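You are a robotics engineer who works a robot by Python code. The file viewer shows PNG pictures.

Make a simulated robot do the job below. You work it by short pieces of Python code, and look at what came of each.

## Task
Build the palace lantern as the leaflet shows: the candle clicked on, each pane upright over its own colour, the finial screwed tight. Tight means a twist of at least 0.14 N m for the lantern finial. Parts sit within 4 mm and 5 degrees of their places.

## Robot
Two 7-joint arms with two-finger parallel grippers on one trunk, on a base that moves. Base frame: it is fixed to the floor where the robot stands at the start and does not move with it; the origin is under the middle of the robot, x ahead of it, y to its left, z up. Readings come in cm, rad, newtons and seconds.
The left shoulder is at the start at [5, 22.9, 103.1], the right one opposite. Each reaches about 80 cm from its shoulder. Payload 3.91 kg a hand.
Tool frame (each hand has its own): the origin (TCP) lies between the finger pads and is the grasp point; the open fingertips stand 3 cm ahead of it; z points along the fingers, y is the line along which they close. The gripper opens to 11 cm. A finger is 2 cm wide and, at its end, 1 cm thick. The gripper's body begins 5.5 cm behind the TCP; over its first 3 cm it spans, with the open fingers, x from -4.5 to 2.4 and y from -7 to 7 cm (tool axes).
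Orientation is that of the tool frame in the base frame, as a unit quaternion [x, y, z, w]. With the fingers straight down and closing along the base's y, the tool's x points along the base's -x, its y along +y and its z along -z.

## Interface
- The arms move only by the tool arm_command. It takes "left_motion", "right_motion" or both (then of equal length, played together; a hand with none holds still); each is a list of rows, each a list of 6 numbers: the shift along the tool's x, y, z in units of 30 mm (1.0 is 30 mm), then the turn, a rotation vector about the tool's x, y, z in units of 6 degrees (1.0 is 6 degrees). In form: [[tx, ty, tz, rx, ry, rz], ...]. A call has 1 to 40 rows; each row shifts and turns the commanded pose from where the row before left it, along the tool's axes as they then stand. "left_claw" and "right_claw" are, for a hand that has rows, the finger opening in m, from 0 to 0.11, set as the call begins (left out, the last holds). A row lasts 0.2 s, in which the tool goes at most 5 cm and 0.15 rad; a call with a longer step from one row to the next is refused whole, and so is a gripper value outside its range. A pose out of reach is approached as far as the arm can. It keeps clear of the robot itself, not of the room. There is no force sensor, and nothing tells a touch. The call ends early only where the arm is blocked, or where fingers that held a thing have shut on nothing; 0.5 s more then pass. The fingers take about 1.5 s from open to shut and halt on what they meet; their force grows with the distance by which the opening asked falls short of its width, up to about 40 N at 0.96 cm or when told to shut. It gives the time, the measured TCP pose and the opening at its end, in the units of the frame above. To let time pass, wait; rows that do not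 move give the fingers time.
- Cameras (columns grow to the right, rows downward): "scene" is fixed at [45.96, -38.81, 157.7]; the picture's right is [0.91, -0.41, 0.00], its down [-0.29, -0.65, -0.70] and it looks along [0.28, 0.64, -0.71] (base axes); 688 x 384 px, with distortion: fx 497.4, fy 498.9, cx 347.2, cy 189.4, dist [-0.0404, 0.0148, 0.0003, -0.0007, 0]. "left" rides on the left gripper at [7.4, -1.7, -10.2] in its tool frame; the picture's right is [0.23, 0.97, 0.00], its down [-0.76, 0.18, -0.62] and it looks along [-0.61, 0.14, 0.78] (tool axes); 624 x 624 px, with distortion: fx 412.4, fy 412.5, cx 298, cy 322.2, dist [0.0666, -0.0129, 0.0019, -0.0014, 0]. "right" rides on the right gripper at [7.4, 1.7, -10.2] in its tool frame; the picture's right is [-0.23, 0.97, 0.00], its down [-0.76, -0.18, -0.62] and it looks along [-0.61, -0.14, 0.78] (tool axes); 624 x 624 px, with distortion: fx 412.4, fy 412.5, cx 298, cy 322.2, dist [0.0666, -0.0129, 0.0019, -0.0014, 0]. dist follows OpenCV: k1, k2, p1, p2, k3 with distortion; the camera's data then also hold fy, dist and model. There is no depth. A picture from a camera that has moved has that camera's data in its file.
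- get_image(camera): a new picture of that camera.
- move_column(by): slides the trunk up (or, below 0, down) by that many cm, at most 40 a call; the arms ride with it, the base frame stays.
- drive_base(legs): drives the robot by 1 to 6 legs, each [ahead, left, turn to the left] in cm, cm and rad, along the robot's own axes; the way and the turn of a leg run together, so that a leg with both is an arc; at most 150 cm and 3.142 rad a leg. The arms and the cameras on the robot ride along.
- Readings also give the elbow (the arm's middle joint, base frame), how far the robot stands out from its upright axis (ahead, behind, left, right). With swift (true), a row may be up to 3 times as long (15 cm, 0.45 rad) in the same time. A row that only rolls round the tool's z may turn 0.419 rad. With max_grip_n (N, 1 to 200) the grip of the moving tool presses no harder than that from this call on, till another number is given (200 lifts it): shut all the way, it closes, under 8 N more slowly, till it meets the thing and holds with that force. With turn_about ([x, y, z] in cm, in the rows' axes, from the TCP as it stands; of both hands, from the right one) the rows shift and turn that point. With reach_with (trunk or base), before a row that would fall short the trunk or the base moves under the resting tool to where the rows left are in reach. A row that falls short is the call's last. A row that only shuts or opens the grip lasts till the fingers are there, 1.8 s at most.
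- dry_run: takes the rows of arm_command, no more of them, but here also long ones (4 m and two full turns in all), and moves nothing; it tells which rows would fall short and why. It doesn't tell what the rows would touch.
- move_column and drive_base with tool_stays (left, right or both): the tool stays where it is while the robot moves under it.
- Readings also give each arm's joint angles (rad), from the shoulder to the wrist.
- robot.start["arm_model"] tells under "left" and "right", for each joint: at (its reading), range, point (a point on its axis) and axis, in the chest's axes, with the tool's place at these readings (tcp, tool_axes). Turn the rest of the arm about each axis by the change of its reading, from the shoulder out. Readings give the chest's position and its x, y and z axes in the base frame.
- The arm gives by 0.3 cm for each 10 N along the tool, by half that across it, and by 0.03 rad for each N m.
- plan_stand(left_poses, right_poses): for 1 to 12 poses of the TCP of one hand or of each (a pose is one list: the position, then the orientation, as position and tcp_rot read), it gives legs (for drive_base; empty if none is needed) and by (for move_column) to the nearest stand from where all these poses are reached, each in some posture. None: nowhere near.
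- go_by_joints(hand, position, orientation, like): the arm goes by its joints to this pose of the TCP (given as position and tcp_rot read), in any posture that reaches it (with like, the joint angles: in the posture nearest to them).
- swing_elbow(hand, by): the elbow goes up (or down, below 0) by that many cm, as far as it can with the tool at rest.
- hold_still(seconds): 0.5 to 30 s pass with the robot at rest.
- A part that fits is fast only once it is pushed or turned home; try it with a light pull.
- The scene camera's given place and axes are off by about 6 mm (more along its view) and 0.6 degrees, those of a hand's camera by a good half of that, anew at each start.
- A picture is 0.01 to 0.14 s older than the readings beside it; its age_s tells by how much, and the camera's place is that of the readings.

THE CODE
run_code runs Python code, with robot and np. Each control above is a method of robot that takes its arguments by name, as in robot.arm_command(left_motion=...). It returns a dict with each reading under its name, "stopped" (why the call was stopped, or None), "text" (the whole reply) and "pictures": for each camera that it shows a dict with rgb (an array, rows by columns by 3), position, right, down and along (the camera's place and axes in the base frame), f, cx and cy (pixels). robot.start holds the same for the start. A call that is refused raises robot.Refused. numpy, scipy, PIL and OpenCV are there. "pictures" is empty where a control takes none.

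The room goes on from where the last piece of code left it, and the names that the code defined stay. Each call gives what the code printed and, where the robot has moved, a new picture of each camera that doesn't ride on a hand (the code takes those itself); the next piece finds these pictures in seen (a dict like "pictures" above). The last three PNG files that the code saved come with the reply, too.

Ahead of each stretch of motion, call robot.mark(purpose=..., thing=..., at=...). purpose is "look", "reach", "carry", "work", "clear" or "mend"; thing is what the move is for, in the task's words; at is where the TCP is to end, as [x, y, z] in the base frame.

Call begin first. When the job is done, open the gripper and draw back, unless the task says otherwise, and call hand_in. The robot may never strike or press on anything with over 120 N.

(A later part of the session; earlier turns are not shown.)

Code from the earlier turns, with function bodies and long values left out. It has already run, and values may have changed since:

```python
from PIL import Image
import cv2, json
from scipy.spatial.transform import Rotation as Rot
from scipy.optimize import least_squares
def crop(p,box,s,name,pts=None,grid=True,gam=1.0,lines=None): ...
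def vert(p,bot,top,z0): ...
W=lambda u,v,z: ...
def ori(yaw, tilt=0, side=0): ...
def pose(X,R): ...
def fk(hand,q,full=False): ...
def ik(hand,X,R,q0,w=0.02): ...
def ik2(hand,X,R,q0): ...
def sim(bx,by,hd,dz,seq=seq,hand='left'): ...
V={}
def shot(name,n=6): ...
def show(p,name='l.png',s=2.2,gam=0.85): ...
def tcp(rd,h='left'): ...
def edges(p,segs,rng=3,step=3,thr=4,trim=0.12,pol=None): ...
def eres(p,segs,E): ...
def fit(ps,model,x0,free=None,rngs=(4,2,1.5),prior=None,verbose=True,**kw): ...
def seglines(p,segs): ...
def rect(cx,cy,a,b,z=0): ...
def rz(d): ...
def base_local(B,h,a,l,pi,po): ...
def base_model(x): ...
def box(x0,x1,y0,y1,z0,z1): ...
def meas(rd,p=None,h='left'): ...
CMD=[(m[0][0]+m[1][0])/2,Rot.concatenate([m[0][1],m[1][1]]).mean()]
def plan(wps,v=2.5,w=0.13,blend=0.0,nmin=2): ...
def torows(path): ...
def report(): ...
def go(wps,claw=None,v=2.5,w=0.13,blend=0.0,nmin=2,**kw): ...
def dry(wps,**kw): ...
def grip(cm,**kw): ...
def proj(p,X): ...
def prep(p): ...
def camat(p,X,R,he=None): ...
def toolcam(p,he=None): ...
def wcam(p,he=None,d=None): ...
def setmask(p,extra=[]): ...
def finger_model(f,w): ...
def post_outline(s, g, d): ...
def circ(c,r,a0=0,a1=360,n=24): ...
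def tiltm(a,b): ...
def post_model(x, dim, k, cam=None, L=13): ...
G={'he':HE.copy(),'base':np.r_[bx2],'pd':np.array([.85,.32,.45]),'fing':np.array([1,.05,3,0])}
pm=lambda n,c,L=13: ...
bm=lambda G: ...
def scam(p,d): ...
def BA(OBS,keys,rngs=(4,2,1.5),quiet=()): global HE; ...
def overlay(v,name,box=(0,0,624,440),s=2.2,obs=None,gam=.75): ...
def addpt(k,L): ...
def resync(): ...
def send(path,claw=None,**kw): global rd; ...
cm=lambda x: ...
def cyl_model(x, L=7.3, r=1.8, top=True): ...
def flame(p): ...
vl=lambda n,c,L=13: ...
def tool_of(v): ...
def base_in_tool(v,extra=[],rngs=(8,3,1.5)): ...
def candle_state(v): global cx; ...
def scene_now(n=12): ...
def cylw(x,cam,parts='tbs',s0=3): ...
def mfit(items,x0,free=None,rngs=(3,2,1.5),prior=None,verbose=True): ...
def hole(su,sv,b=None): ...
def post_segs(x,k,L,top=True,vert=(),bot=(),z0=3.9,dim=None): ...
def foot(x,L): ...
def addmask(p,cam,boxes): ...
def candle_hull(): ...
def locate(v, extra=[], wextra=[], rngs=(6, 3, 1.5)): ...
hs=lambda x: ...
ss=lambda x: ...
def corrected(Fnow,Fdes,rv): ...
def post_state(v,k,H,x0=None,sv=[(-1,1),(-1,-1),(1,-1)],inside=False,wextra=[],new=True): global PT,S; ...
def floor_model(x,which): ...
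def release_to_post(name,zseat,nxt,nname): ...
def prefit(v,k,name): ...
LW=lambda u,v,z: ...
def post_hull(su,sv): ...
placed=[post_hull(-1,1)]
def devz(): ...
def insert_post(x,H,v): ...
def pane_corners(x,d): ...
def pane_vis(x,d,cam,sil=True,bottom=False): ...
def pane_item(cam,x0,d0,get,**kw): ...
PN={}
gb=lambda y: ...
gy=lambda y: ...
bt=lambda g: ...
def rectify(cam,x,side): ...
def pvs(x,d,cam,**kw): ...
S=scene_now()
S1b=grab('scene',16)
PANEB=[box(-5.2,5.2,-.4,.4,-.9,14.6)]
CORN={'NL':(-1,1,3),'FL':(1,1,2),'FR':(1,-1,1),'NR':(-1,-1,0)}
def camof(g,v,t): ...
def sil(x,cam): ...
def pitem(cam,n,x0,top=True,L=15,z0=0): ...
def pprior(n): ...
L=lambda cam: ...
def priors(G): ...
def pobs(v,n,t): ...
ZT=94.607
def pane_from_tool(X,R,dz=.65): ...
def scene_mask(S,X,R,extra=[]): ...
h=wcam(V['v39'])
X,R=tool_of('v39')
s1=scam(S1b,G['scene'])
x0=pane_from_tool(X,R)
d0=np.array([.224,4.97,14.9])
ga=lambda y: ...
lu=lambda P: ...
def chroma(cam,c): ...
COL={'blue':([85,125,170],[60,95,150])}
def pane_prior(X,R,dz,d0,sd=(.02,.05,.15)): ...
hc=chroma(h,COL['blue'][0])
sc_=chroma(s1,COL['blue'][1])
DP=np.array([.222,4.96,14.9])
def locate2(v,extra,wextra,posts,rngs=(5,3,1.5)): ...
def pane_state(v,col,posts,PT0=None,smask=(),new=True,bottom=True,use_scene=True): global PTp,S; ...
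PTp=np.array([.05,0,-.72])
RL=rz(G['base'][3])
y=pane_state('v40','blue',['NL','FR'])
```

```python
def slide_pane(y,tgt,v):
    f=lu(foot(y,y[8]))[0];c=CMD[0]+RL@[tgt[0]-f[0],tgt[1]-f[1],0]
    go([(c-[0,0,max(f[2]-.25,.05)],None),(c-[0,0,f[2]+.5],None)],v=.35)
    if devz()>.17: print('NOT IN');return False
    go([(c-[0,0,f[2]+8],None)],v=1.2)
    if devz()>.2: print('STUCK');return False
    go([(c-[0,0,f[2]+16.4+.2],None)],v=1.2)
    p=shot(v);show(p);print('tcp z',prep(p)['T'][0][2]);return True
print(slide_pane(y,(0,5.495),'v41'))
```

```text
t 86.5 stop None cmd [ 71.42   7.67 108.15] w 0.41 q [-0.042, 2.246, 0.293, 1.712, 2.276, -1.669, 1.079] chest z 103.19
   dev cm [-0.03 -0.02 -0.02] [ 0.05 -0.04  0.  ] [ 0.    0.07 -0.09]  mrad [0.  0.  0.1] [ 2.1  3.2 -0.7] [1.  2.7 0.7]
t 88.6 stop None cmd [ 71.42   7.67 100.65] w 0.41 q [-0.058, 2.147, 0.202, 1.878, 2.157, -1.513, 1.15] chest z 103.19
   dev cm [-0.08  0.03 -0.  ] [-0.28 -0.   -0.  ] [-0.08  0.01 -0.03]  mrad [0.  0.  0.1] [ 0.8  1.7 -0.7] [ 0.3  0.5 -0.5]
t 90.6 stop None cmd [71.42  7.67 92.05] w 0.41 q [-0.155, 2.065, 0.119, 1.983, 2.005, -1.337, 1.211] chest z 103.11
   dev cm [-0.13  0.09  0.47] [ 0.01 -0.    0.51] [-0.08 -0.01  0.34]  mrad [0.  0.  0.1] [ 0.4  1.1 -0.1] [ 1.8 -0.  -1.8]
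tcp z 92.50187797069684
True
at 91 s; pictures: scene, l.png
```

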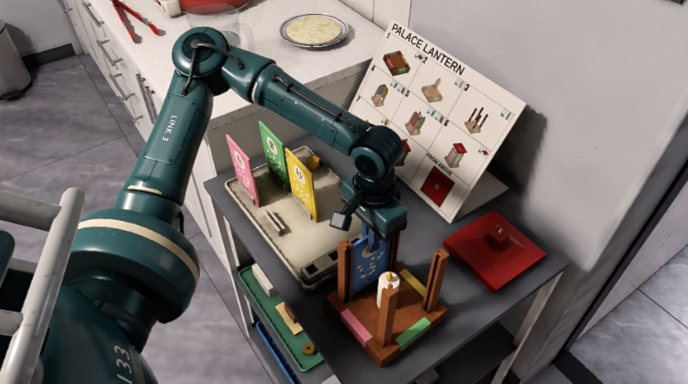

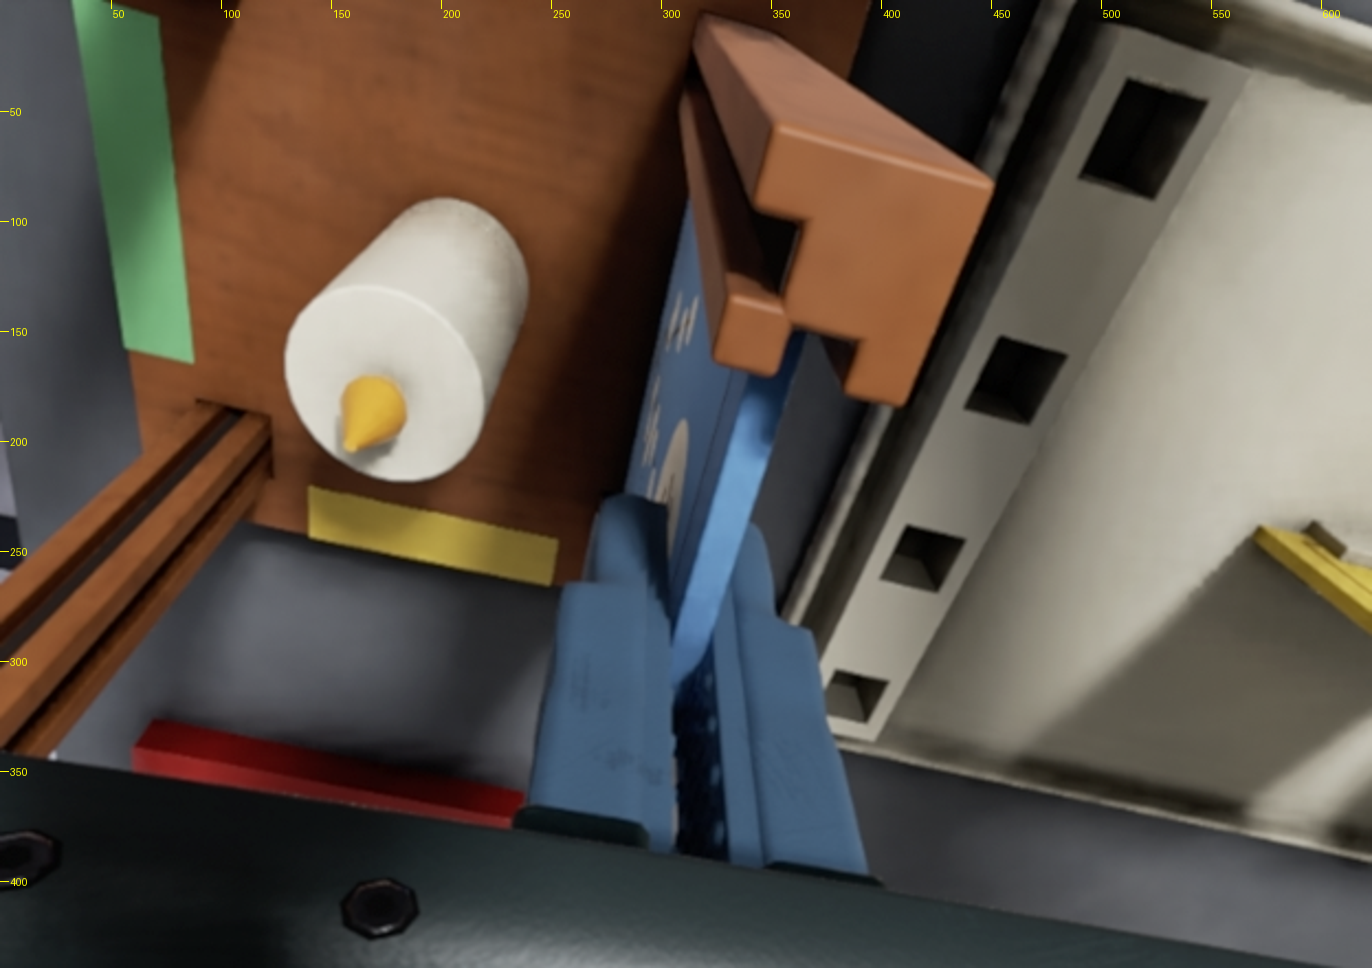

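```python
RT=rz(12.8)
def release_to_pane(name,nxt,yaw):
    robot.mark(purpose='clear',thing=name,at=[float(CMD[0][0]),float(CMD[0][1]),100.0])
    c=np.r_[CMD[0][:2],92.5];send([(c,CMD[1])]*3,claw=3.6)
    g=np.r_[(PN[nxt][:3]+RT@[.65,-.03,0])[:2],89.9];robot.mark(purpose='reach',thing=nxt+' pane',at=g.round(2).tolist())
    m=g+(c-g)*.22
    go([([c[0],c[1],100.3],None),([m[0],m[1],99.5],ori(yaw-np.sign(yaw)*6)),([g[0],g[1],96],ori(yaw)),(g,None)],v=3,blend=.8)
def pane_pre(v,k):
    global PTp
    p=shot(v);show(p);setmask(p);h=wcam(p);X,R=tool_of(v);gg=lambda y:(y,DP);x0=PN[k].copy();x0[4:6]=PN['blue'][4:6]
    y=mfit([pane_item(h,x0,DP,gg,sil=False),(h,lambda y:pane_corners(y,DP)[0][[[1,5],[0,4],[3,7],[2,6]]])],x0,rngs=(7,3,1.5),prior=lambda y:np.r_[(y[2]-90.48)/.05,(y[4:6]@RT[:2,0])/.002])
    print('in tool',R.T@(y[:3]-X),R.T@(foot(y,14.9)-X));PTp=R.T@(y[:3]-X)*[1,0,1]
release_to_pane('blue pane','yellow',102.7)
pane_pre('v42','yellow')
S=scene_now();xb=np.r_[LW(0,5.495,93.11),104.66,0,0]
crop(S,(325,195,425,315),10,'a.png',lines=seglines(S,pvs(xb,DP,S,bottom=True)),gam=.7)
```

```text
t 91.3 stop None cmd [71.42  7.67 92.5 ] w 3.61 q [-0.154, 2.066, 0.12, 1.984, 2.007, -1.337, 1.213] chest z 103.25
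   dev cm [-0.12  0.07  0.01] [ 0.01 -0.02  0.05] [ 0.06 -0.07  0.05]  mrad [ 2.   0.3 -1.9] [ 1.   1.7 -0.2] [ 0.6  0.7 -0.9]
t 95.8 stop None cmd [67.52 32.56 89.9 ] w 3.61 q [0.656, 2.262, -1.037, 1.85, 2.046, -1.216, 1.976] chest z 103.24
   dev cm [ 0.21  0.02 -0.05] [-0.03 -0.2  -0.05] [ 0.11 -0.04  0.04]  mrad [-4.1 -1.9 -1.9] [-5.  -1.  -1.3] [-3.6 -0.9 -0. ]
mfit [66.939 32.335 90.476 12.577  0.012 -0.041] sd [0.01  0.007 0.028 0.087 0.001 0.001] [(205, 0.2), (7, 0.32)]
in tool [-0.01   0.676 -0.599] [-0.112  0.04  14.287]
at 96 s; pictures: scene, l.png, a.png
```

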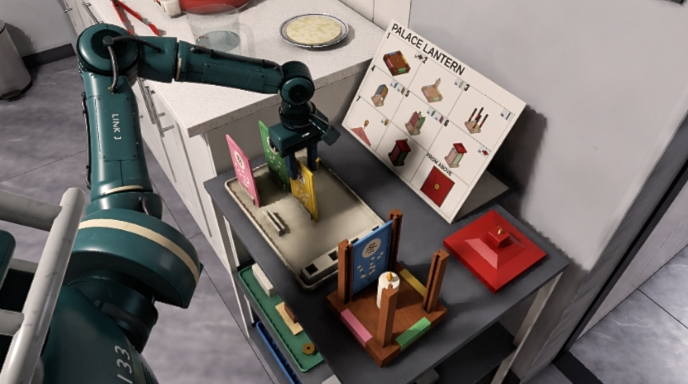

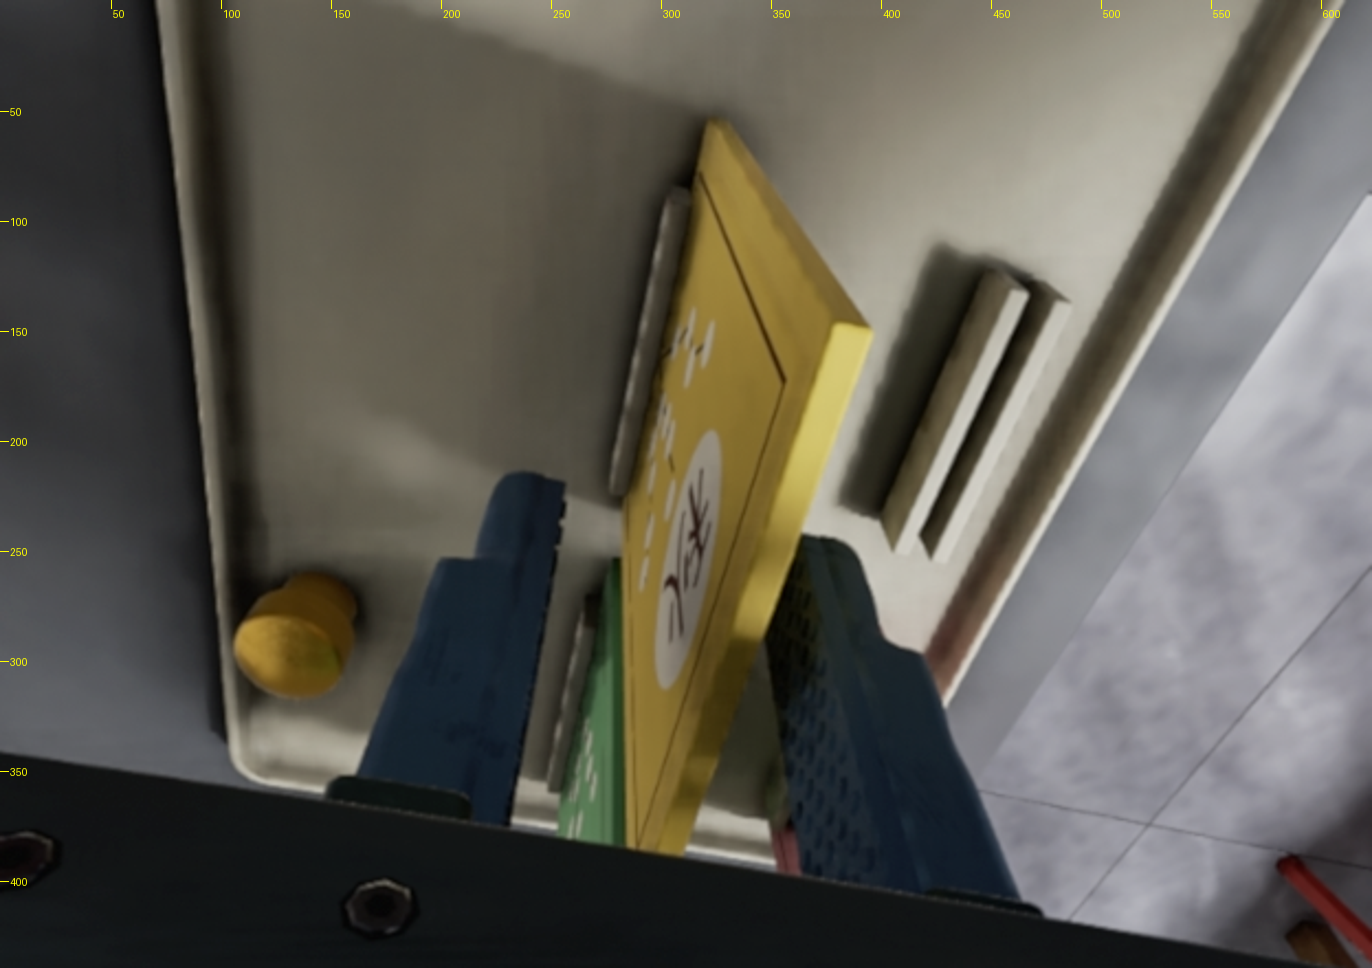

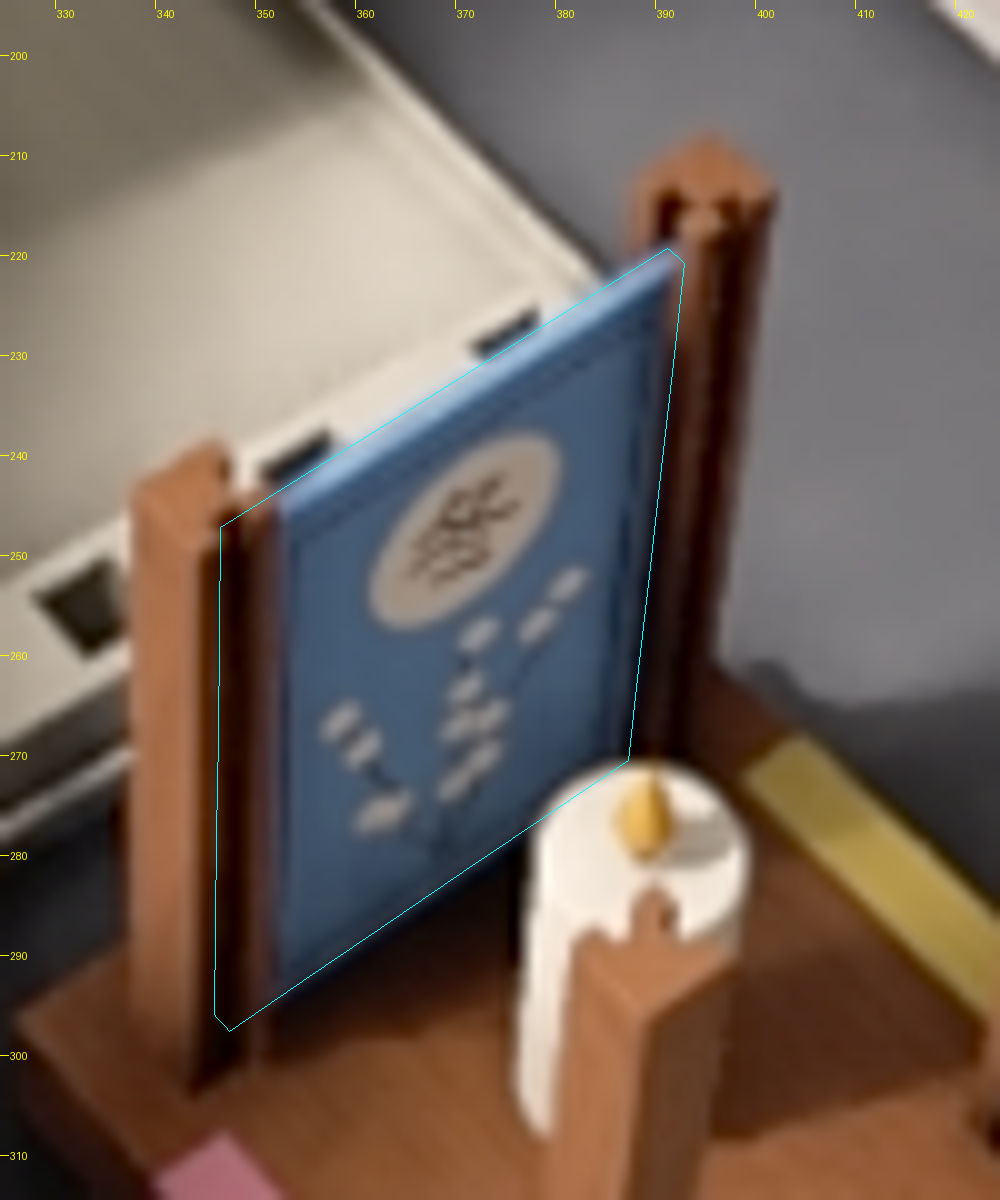

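```python
def pane_hull(u,v): return (box(-5,5,v-.3,v+.3,0,15) if u==0 else box(u-.3,u+.3,-5,5,0,15))@RL.T+G['base'][:3]
placed.append(pane_hull(0,5.495))
COL['yellow']=([170,140,55],[170,135,35])
grip(0);g=CMD[0].copy()
T=LW(5.495,0,92.5);robot.mark(purpose='carry',thing='yellow pane',at=T.round(2).tolist())
wp=[(g+[0,0,6],None),(LW(4.5,15,110.7),ori(104.66)),(LW(5.495,.3,110.7),None),(LW(5.495,-.06,109.55),None)]
dry(wp+[(T,None)],v=4)
go(wp,v=2.4,blend=.8)
y=pane_state('v43','yellow',['FR','NR','NL']);show(V['v43'])
```

```text
t 96.7 stop None cmd [67.52 32.56 89.9 ] w 0.38 q [0.656, 2.262, -1.035, 1.85, 2.046, -1.216, 1.976] chest z 103.24
   dev cm [ 0.21  0.01 -0.05] [-0.03 -0.21 -0.05] [ 0.15 -0.08  0.09]  mrad [-4.1 -1.9 -1.9] [-5.  -0.5 -1.4] [-3.7 -2.6 -1. ]
every row is in reach
t 101.2 stop None cmd [ 77.98   3.66 109.55] w 0.38 q [-0.358, 2.377, 0.473, 1.389, 2.304, -1.67, 2.553] chest z 103.23
   dev cm [-0.13 -0.06  0.03] [-0.13  0.02  0.05] [-0.08 -0.05  0.12]  mrad [-0.9 -4.4 -2.1] [-1.8 -6.6 -2.3] [-2.4 -7.4 -1.5]
locate v43 [-0.049  0.002 -0.061] [-0.9 -0.   1.3] 234 185
mfit [  77.842    3.653  110.089 -165.411    0.002   -0.006    0.221    4.938   14.886] sd [0.016 0.032 0.068 0.103 0.001 0.001 0.004 0.033 0.064] [(98, 0.15), (37, 0.1), (37, 0.05), (15, 0.1)]
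near bottom [ 5.449 -4.97   0.596] far bottom [5.461 4.906 0.597] foot [ 5.455 -0.032  0.597] top [ 5.356 -0.033 15.482] 
 in tool [-0.002 -0.032 -0.534] [-0.064 -0.05  14.352]
at 101 s; pictures: scene, a.png, l.png
```

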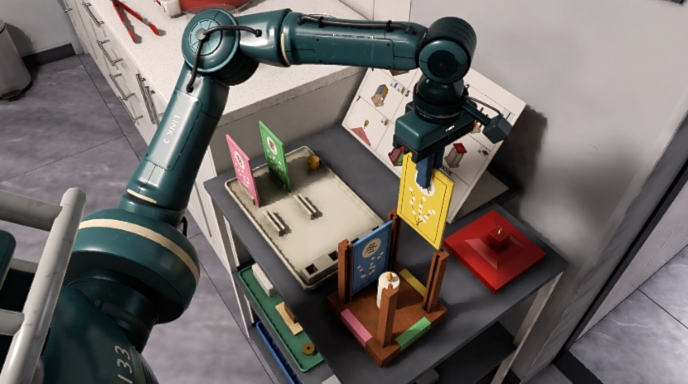

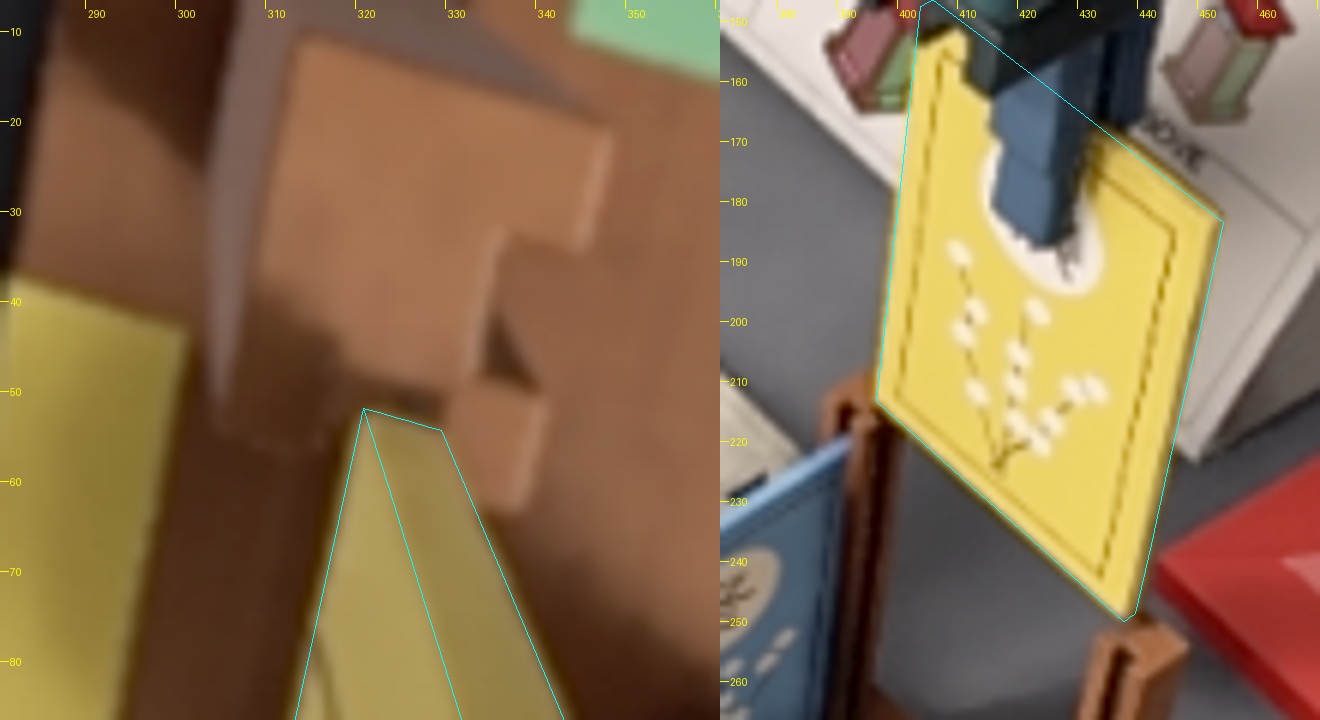

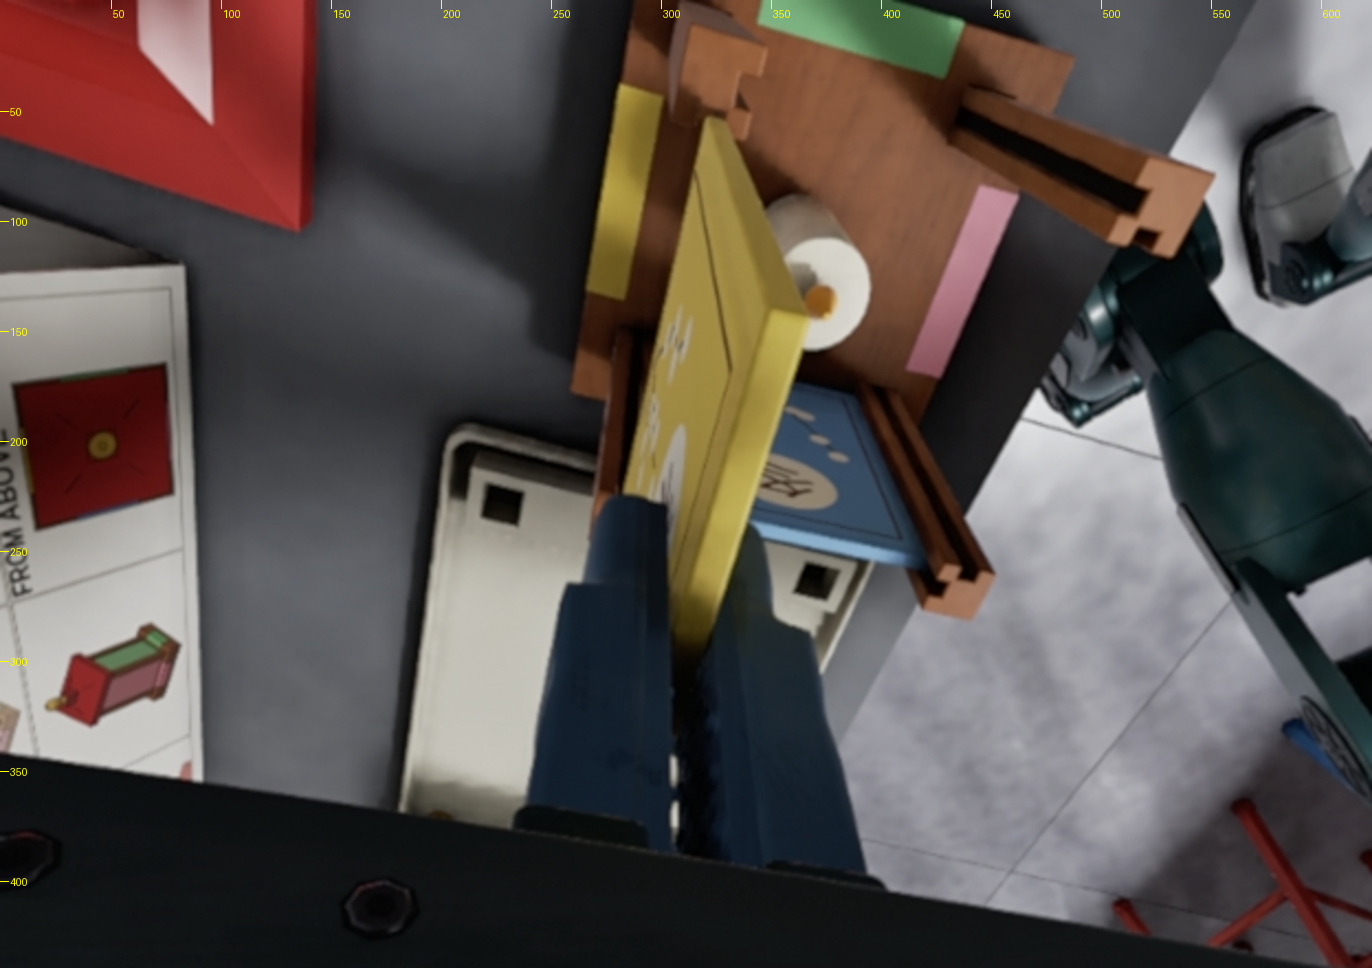

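```python
def slide_pane(y,tgt,v):
    f=lu(foot(y,y[8]))[0];c=CMD[0]+RL@[tgt[0]-f[0],tgt[1]-f[1],0];d0=devz()
    go([(c-[0,0,max(f[2]-.25,.05)],None),(c-[0,0,f[2]+.5],None)],v=.35)
    if devz()>.2: print('NOT IN');return False
    D=Rot.from_rotvec([-y[4]*.8,-y[5]*.8,0]);c=c+(D.apply([0,0,14.2])-[0,0,14.2])
    go([(c-[0,0,f[2]+6],D*CMD[1])],v=1.3)
    if devz()>.25: print('STUCK');return False
    go([([c[0],c[1],92.2],None)],v=1.4)
    p=shot(v);show(p);z=prep(p)['T'][0][2];print('tcp z',z);return z<92.75
if slide_pane(y,(5.495,0),'v44'):
    placed.append(pane_hull(5.495,0))
    release_to_pane('yellow pane','green',102.7)
    pane_pre('v45','green')
```

```text
t 102.5 stop None cmd [ 78.01   3.7  108.45] w 0.38 q [-0.363, 2.365, 0.464, 1.414, 2.293, -1.646, 2.559] chest z 103.23
   dev cm [0.04 0.02 0.06] [0.02 0.07 0.04] [ 0.01 -0.03  0.13]  mrad [-0.9 -4.4 -2.1] [-2.2 -5.9 -3. ] [-0.1 -6.9 -2.8]
t 104.0 stop None cmd [ 78.09   3.72 102.95] w 0.38 q [-0.396, 2.302, 0.421, 1.534, 2.246, -1.522, 2.601] chest z 103.23
   dev cm [-0.15  0.01 -0.02] [-0.01 -0.02  0.  ] [ 0.   -0.02  0.  ]  mrad [-3.4 -1.4 -2.1] [-5.6  1.1 -2.2] [-4.4  0.2 -0.9]
t 106.3 stop None cmd [78.09  3.72 92.2 ] w 0.38 q [-0.522, 2.234, 0.351, 1.684, 2.133, -1.274, 2.667] chest z 103.12
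   dev cm [-0.12 -0.2   0.38] [ 0.02 -0.25  0.44] [-0.07 -0.11  0.29]  mrad [-3.4 -1.4 -2.1] [-4.6 -2.6 -3.8] [-3.6 -1.1 -3.2]
tcp z 92.58017061479252
t 107.0 stop None cmd [78.09  3.72 92.5 ] w 3.58 q [-0.518, 2.232, 0.349, 1.684, 2.131, -1.274, 2.665] chest z 103.21
   dev cm [ 0.1  -0.03 -0.01] [0.   0.09 0.1 ] [-0.04 -0.03  0.11]  mrad [-3.4 -1.4 -2.1] [-5.5 -3.7 -1.2] [-4.6 -3.2 -3.8]
t 111.5 stop None cmd [65.05 43.36 89.9 ] w 3.58 q [1.037, 2.241, -1.286, 1.6, 1.897, -1.415, 1.695] chest z 103.19
   dev cm [ 0.09 -0.07 -0.13] [ 0.04 -0.09 -0.15] [ 0.03 -0.02 -0.07]  mrad [-5.  -6.2 -6.3] [-6.8 -3.6 -4.2] [-4.8 -5.9 -5.9]
mfit [64.282 43.459 89.99  12.577  0.011 -0.043] sd [0.015 0.01  0.051 0.092 0.002 0.003] [(184, 0.2), (6, 0.15)]
in tool [-0.336  0.765 -0.214] [-0.465  0.159 14.673]
at 112 s; pictures: scene, l.png
```

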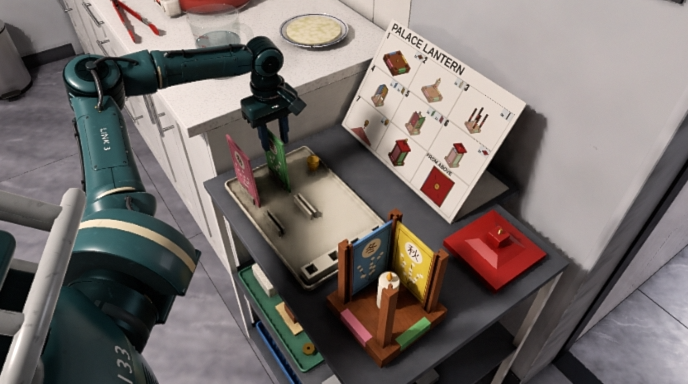

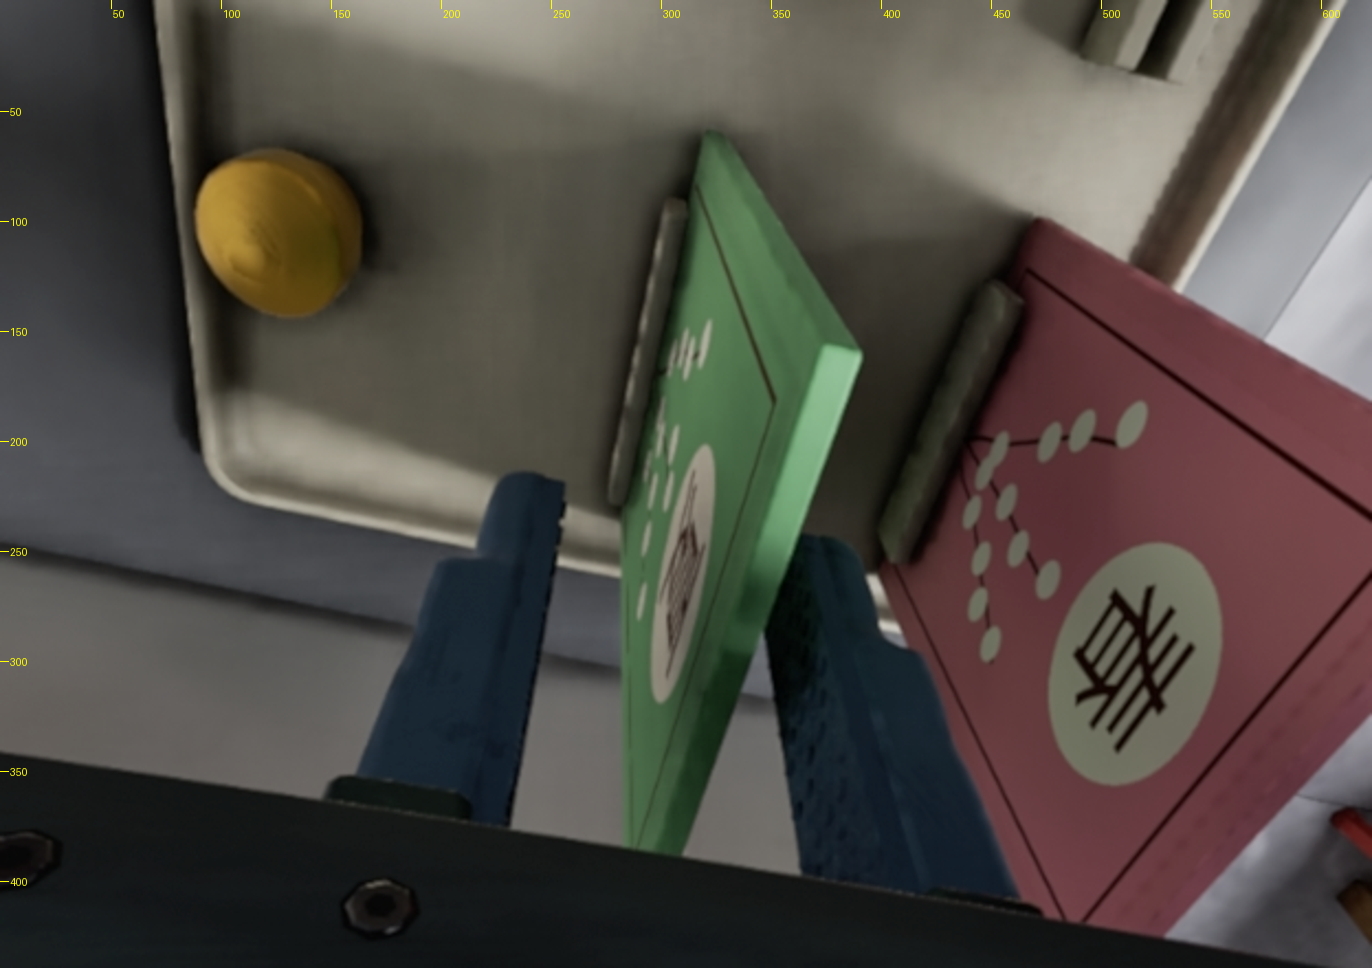

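```python
COL['green']=([85,140,85],[80,160,85]);PTp=np.array([-.22,0,-.68])
grip(0);g=CMD[0].copy()
T=LW(-.25,-5.495,92.5);robot.mark(purpose='carry',thing='green pane',at=T.round(2).tolist())
wp=[(g+[0,0,6],None),(LW(1.5,15,110.7),ori(40)),(LW(-.25,-5.1,110.7),ori(14.66)),(LW(-.25,-5.53,109.5),None)]
dry(wp+[(T,None)],v=4)
go(wp,v=2.5,blend=.8)
y=pane_state('v46','green',['NR','NL','FL']);show(V['v46'])
```

```text
t 112.5 stop None cmd [65.05 43.36 89.9 ] w 0.39 q [1.037, 2.241, -1.286, 1.6, 1.897, -1.415, 1.695] chest z 103.19
   dev cm [ 0.09 -0.08 -0.13] [ 0.05 -0.1  -0.15] [ 0.03 -0.02 -0.07]  mrad [-5.  -6.2 -6.3] [-6.8 -3.5 -4.2] [-4.8 -5.9 -5.9]
every row is in reach
t 117.9 stop None cmd [ 73.81  -3.08 109.5 ] w 0.39 q [-0.438, 2.41, 0.686, 1.503, 2.307, -1.672, 1.222] chest z 103.23
   dev cm [-0.05 -0.01 -0.02] [-0.15 -0.15 -0.01] [-0.19  0.01  0.08]  mrad [ 1.7  2.2 -1.2] [-0.   2.1 -2.3] [ 0.6 -0.3 -2.6]
locate v46 [-0.075 -0.097  0.058] [ 4.1 -3.8 -1.8] 173 169
mfit [ 73.943  -3.117 110.287 105.269  -0.     -0.002   0.215   5.106  14.903] sd [0.079 0.048 0.161 0.163 0.002 0.002 0.004 0.075 0.06 ] [(81, 0.18), (37, 0.15), (8, 0.45), (15, 0.1)]
near bottom [-5.204 -5.661  0.767] far bottom [ 5.007 -5.553  0.788] foot [-0.098 -5.607  0.777] top [-0.129 -5.595 15.68 ] 
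 in tool [-0.364  0.042 -0.717] [-0.343 -0.03  14.186]
at 118 s; pictures: scene, a.png, l.png
```

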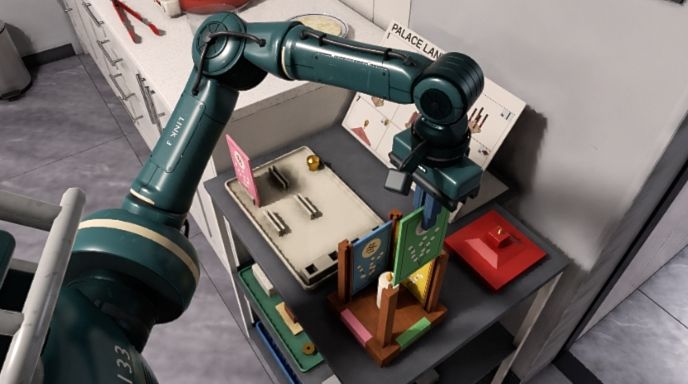

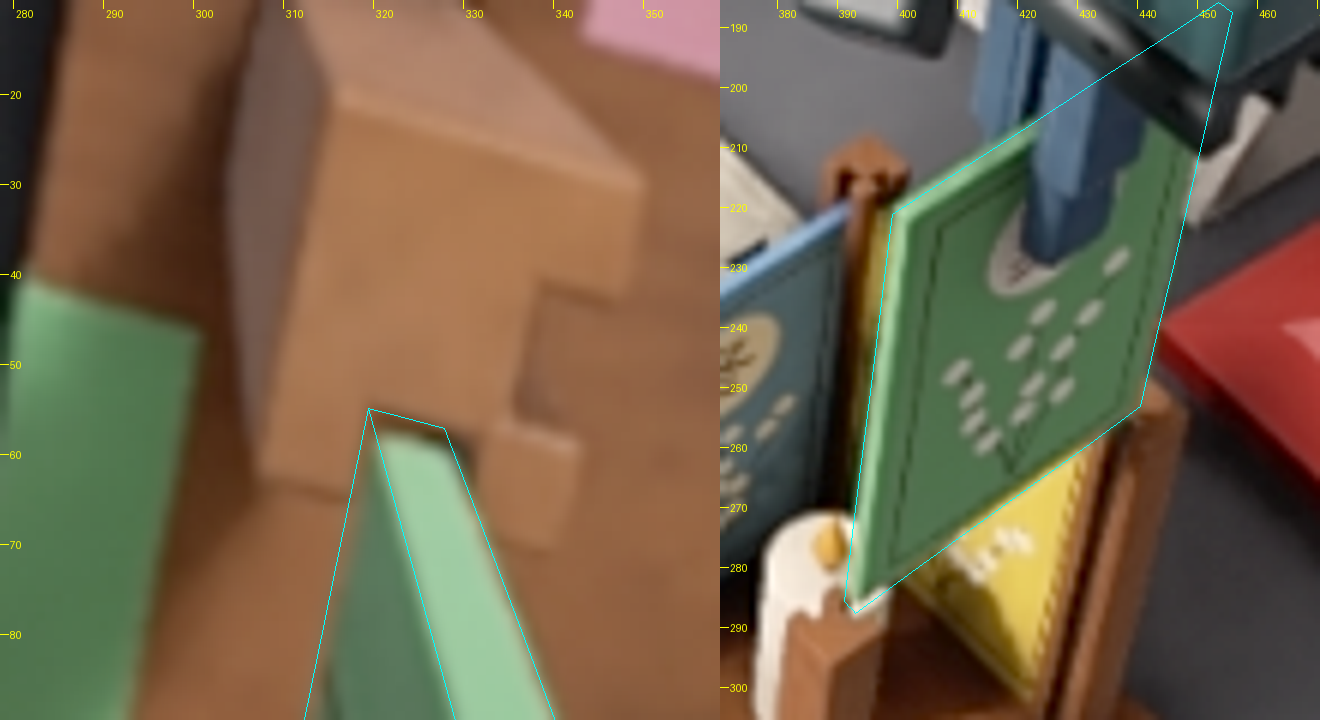

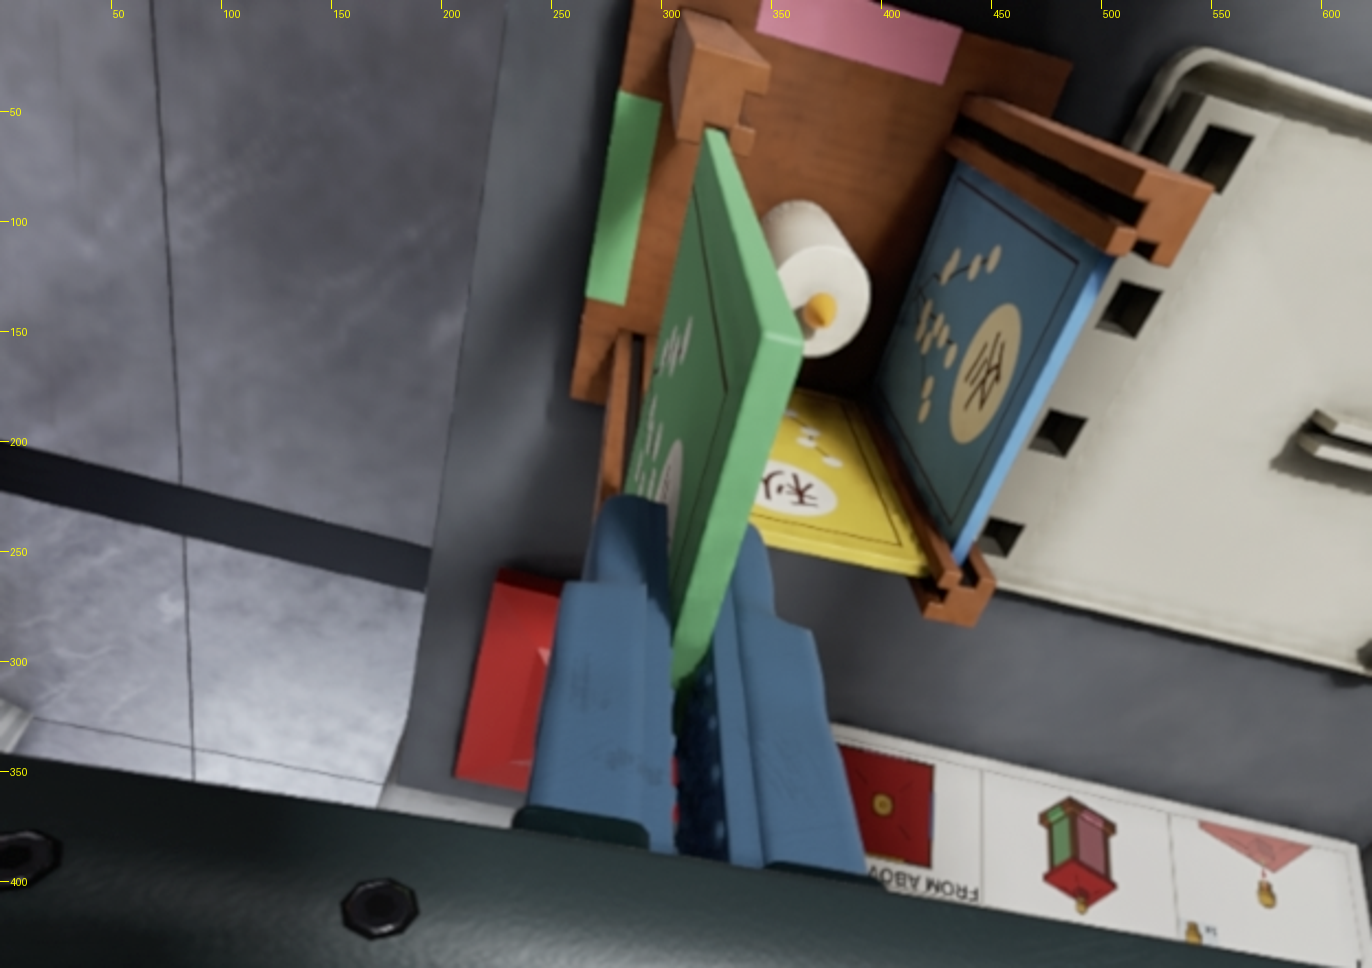

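```python
def posts_now(v,ns,S,sn=None):
    p=V[v];setmask(p,PANEB);h=wcam(p);out={}
    for n in ns:
        x0=G[n].copy();it=[pitem(h,n,x0)]+([pitem(S,n,x0,L=3)] if sn is None or n in sn else [])
        out[n]=mfit(it,x0,free=[0,1,3,4,5],rngs=(3,2,1.5),prior=pprior(n),verbose=False);print(n,lu(out[n][:3])[0],out[n][3:])
    setmask(p);return out
def pane_fit(v,col,S,smask=()):
    global PTp
    p=V[v];h=wcam(p);X,R=tool_of(v);scene_mask(S,X,R,list(smask))
    x0=pane_from_tool(X,R,-PTp[2]);x0[:3]=X+R@PTp;gg=lambda y:(y,DP)
    hc=chroma(h,COL[col][0]);sc_=chroma(S,COL[col][1])
    it=[pane_item(hc,x0,DP,gg,bottom=True),(h,lambda y:pane_corners(y,DP)[0][[[2,3],[0,2]]]),pane_item(sc_,x0,DP,gg,bottom=True),(h,lambda y:pane_corners(y,DP)[0][[[3,7]]*4])]
    pr=pane_prior(X,R,-PTp[2],DP)
    y=mfit(it,x0,rngs=(3,2,1.5),prior=lambda y:np.tile(pr(np.r_[y,DP])[:4]/2,8))
    c=lu(pane_corners(y,DP)[0]);PTp=R.T@(y[:3]-X)
    print('near bottom',(c[3]+c[7])/2,'far bottom',(c[1]+c[5])/2,'foot',lu(foot(y,DP[2]))[0],'top',lu(y[:3])[0],'\n in tool',PTp,R.T@(foot(y,DP[2])-X))
    q=proj(h,pane_corners(y,DP)[0][3])[0].round();ps=np.concatenate([post_segs(G[n],CORN[n][2],15) for n in CORN]);crop(h,(q[0]-40,max(q[1]-45,0),q[0]+40,max(q[1]-45,0)+80),9,'a.png',gam=.7,lines=seglines(h,np.r_[pvs(y,DP,h,sil=False,bottom=True),ps]));a=np.array(Image.open('a.png'))
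    q=proj(S,foot(y,9))[0].round();crop(S,(q[0]-50,q[1]-60,q[0]+50,q[1]+60),6,'a.png',gam=.7,lines=seglines(S,np.r_[pvs(y,DP,S,bottom=True),ps]));Image.fromarray(np.hstack([a,np.array(Image.open('a.png'))])).save('a.png')
    return np.r_[y,DP]
locate('v46',PANEB,placed);X,R=tool_of('v46');scene_mask(S,X,R,[PANEB[0]@R.T+X])
pn=posts_now('v46',['NR','NL','FL','FR'],S)
PTp=np.array([-.25,0,-.68]);y=pane_fit('v46','green',S)
```

```text
locate v46 [ 0.034  0.016 -0.035] [ 0.7 -0.6 -0.9] 173 0.1
NR [-5.427 -5.449  0.   ] [14.668 -0.004  0.003]
NL [-5.493  5.47  -0.   ] [16.249  0.001 -0.   ]
FL [5.451 5.497 0.001] [14.743  0.027 -0.002]
FR [ 5.529 -5.538 -0.001] [14.534  0.002  0.003]
mfit [ 73.923  -3.096 110.303 104.628   0.001  -0.004] sd [0.022 0.023 0.09  0.135 0.001 0.001] [(82, 0.1), (37, 0.06), (46, 0.27), (12, 0.11)]
near bottom [-5.037 -5.564  0.774] far bottom [ 4.883 -5.569  0.818] foot [-0.077 -5.567  0.796] top [-0.143 -5.57  15.696] 
 in tool [-0.213 -0.017 -0.827] [-0.287 -0.037 14.073]
at 118 s; pictures: a.png
```

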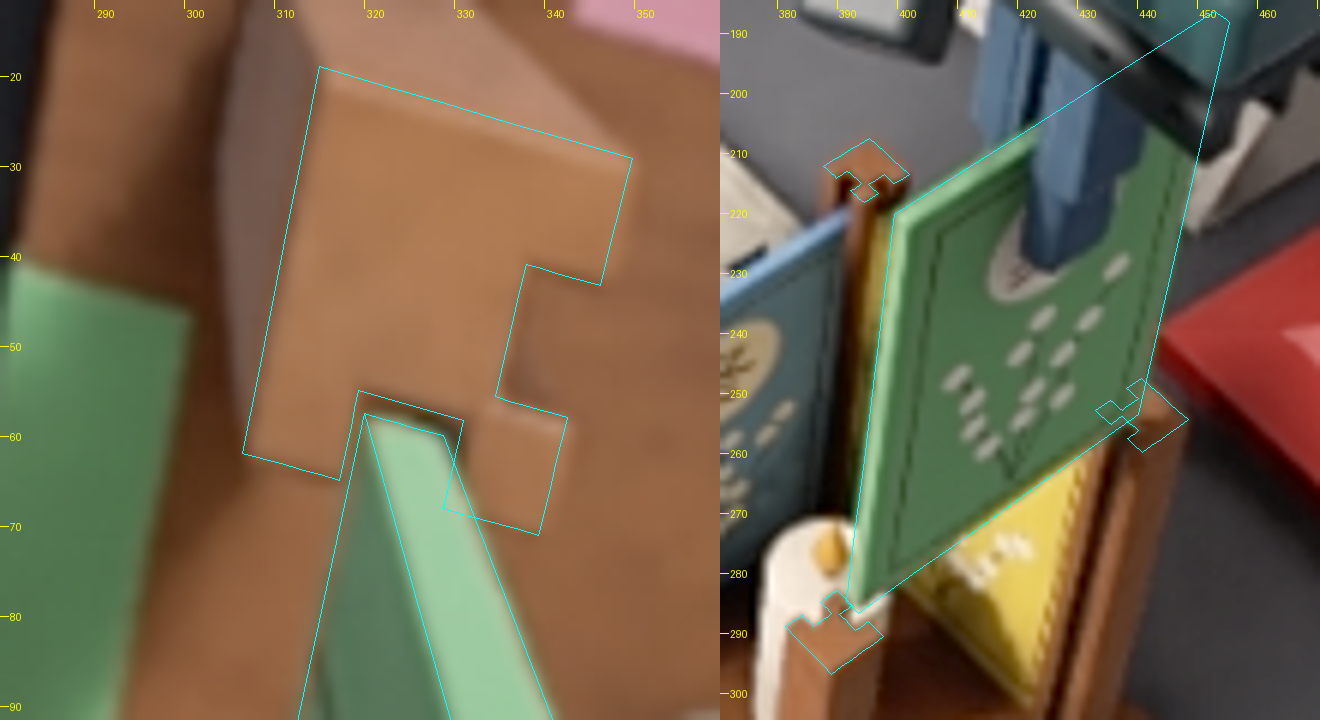

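```python
go([(CMD[0]+RL@[.115,.08,-.4],Rot.from_euler('z',-.2,degrees=True)*CMD[1])],v=.3)
shot('v47');S=scene_now(10);locate('v47',PANEB,placed);y=pane_fit('v47','green',S)
```

```text
t 118.6 stop None cmd [ 73.9   -2.98 109.1 ] w 0.39 q [-0.44, 2.403, 0.679, 1.51, 2.302, -1.663, 1.22] chest z 103.23
   dev cm [-0.29  0.04 -0.11] [-0.05  0.05  0.03] [-0.12  0.08  0.05]  mrad [1.7 2.2 2.3] [2.1 0.9 1.2] [-0.1  0.6  1.8]
locate v47 [ 0.085 -0.02  -0.075] [-0.2 -0.8 -0.8] 167 0.1
mfit [ 74.062  -2.901 109.826 104.672   0.001  -0.005] sd [0.017 0.016 0.052 0.135 0.001 0.001] [(87, 0.12), (37, 0.07), (44, 0.37), (12, 0.06)]
near bottom [-4.847 -5.422  0.295] far bottom [ 5.072 -5.42   0.343] foot [ 0.112 -5.421  0.319] top [ 0.041 -5.416 15.219] 
 in tool [-0.218 -0.012 -0.806] [-0.291 -0.034 14.094]
at 119 s; pictures: scene, a.png
```

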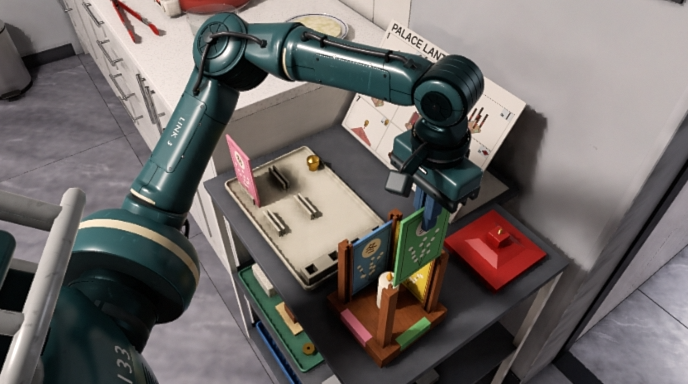

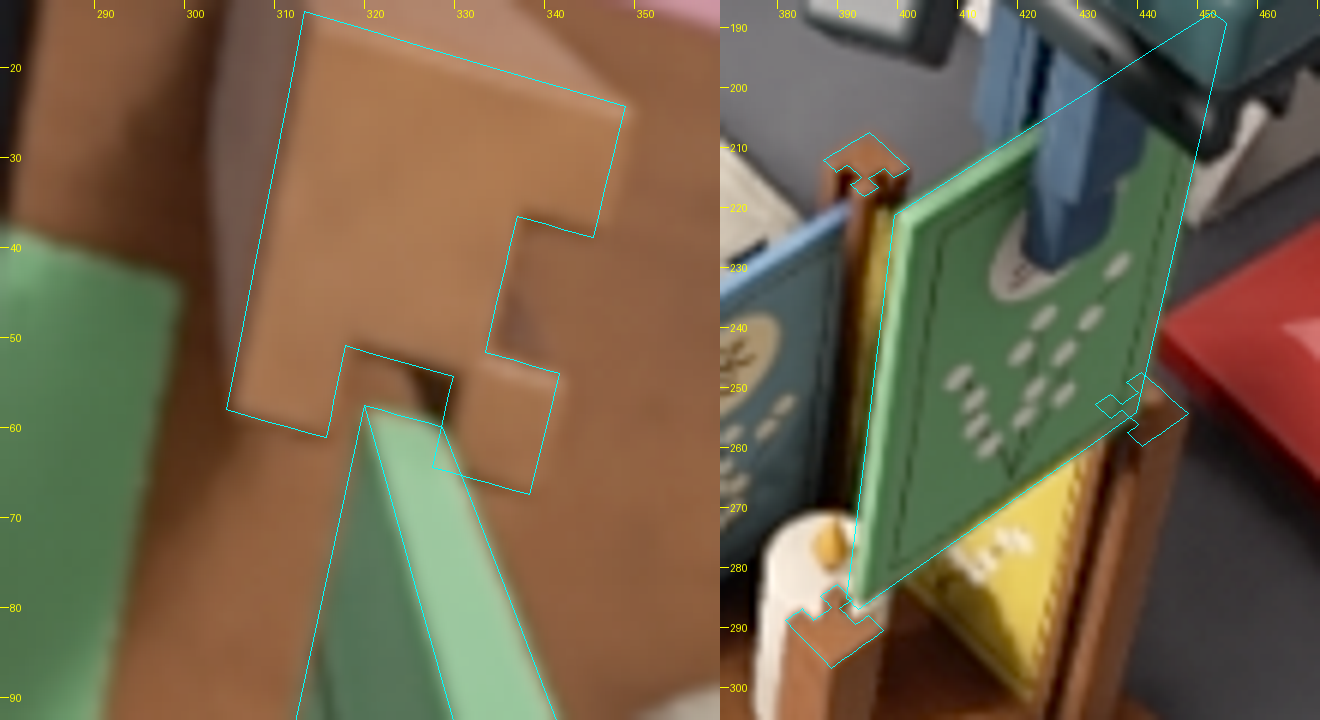

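```python
if slide_pane(y,(0.03,-5.48),'v48'):
    placed.append(pane_hull(0,-5.495))
    h45=wcam(V['v45']);x0=PN['pink'].copy();gg=lambda y:(y,DP)
    PN['pink']=mfit([pane_item(h45,x0,DP,gg),pane_item(wcam(V['v36']),x0,DP,gg)],x0,free=[0,1,3],rngs=(6,3,1.5))
    release_to_pane('green pane','pink',-77.3)
    p=shot('v49');show(p)
```

```text
t 119.5 stop None cmd [ 73.84  -3.06 108.28] w 0.39 q [-0.447, 2.398, 0.674, 1.531, 2.295, -1.642, 1.229] chest z 103.23
   dev cm [ 0.   -0.07 -0.  ] [-0.16 -0.17  0.09] [-0.07 -0.01  0.02]  mrad [1.7 2.2 2.3] [1.9 1.9 0.6] [1.5 0.3 1.3]
t 121.1 stop None cmd [ 73.89  -3.05 102.78] w 0.39 q [-0.487, 2.346, 0.63, 1.656, 2.236, -1.513, 1.274] chest z 103.23
   dev cm [-0.15 -0.21 -0.04] [ 0.06 -0.04 -0.02] [-0.12 -0.01  0.08]  mrad [ 2.5 -1.6  2.3] [ 0.1 -2.4 -0.6] [ 1.2 -2.8  2.2]
t 123.4 stop None cmd [73.89 -3.05 92.2 ] w 0.39 q [-0.623, 2.299, 0.546, 1.801, 2.105, -1.264, 1.34] chest z 103.25
   dev cm [ 0.09 -0.12  0.29] [-0.05 -0.08  0.33] [-0.06 -0.05  0.36]  mrad [2.2 0.4 2.3] [ 1.9 -1.1  0.8] [ 0.3 -3.1  0. ]
tcp z 92.52527919041528
mfit [56.606 41.591 90.477 12.795  0.01  -0.044] sd [0.004 0.003 0.116] [(82, 0.06), (42, 0.19)]
t 124.0 stop None cmd [73.89 -3.05 92.5 ] w 3.6 q [-0.621, 2.299, 0.546, 1.801, 2.107, -1.267, 1.34] chest z 103.23
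   dev cm [ 0.09 -0.12  0.04] [-0.03 -0.05  0.08] [-0.08 -0.04  0.09]  mrad [2.2 0.4 2.3] [ 2.2 -1.5  0.9] [ 1.1 -1.3  0.6]
t 129.9 stop None cmd [57.25 41.71 89.9 ] w 3.6 q [1.401, 2.447, -1.381, 1.873, 1.724, -1.604, -1.384] chest z 103.23
   dev cm [ 0.04  0.05 -0.14] [-0.05 -0.05 -0.05] [-0.03  0.01 -0.06]  mrad [-3.7 -4.7 -4.7] [-2.2 -5.1 -2.7] [-4.8 -4.6 -3.6]
at 130 s; pictures: scene, l.png
```

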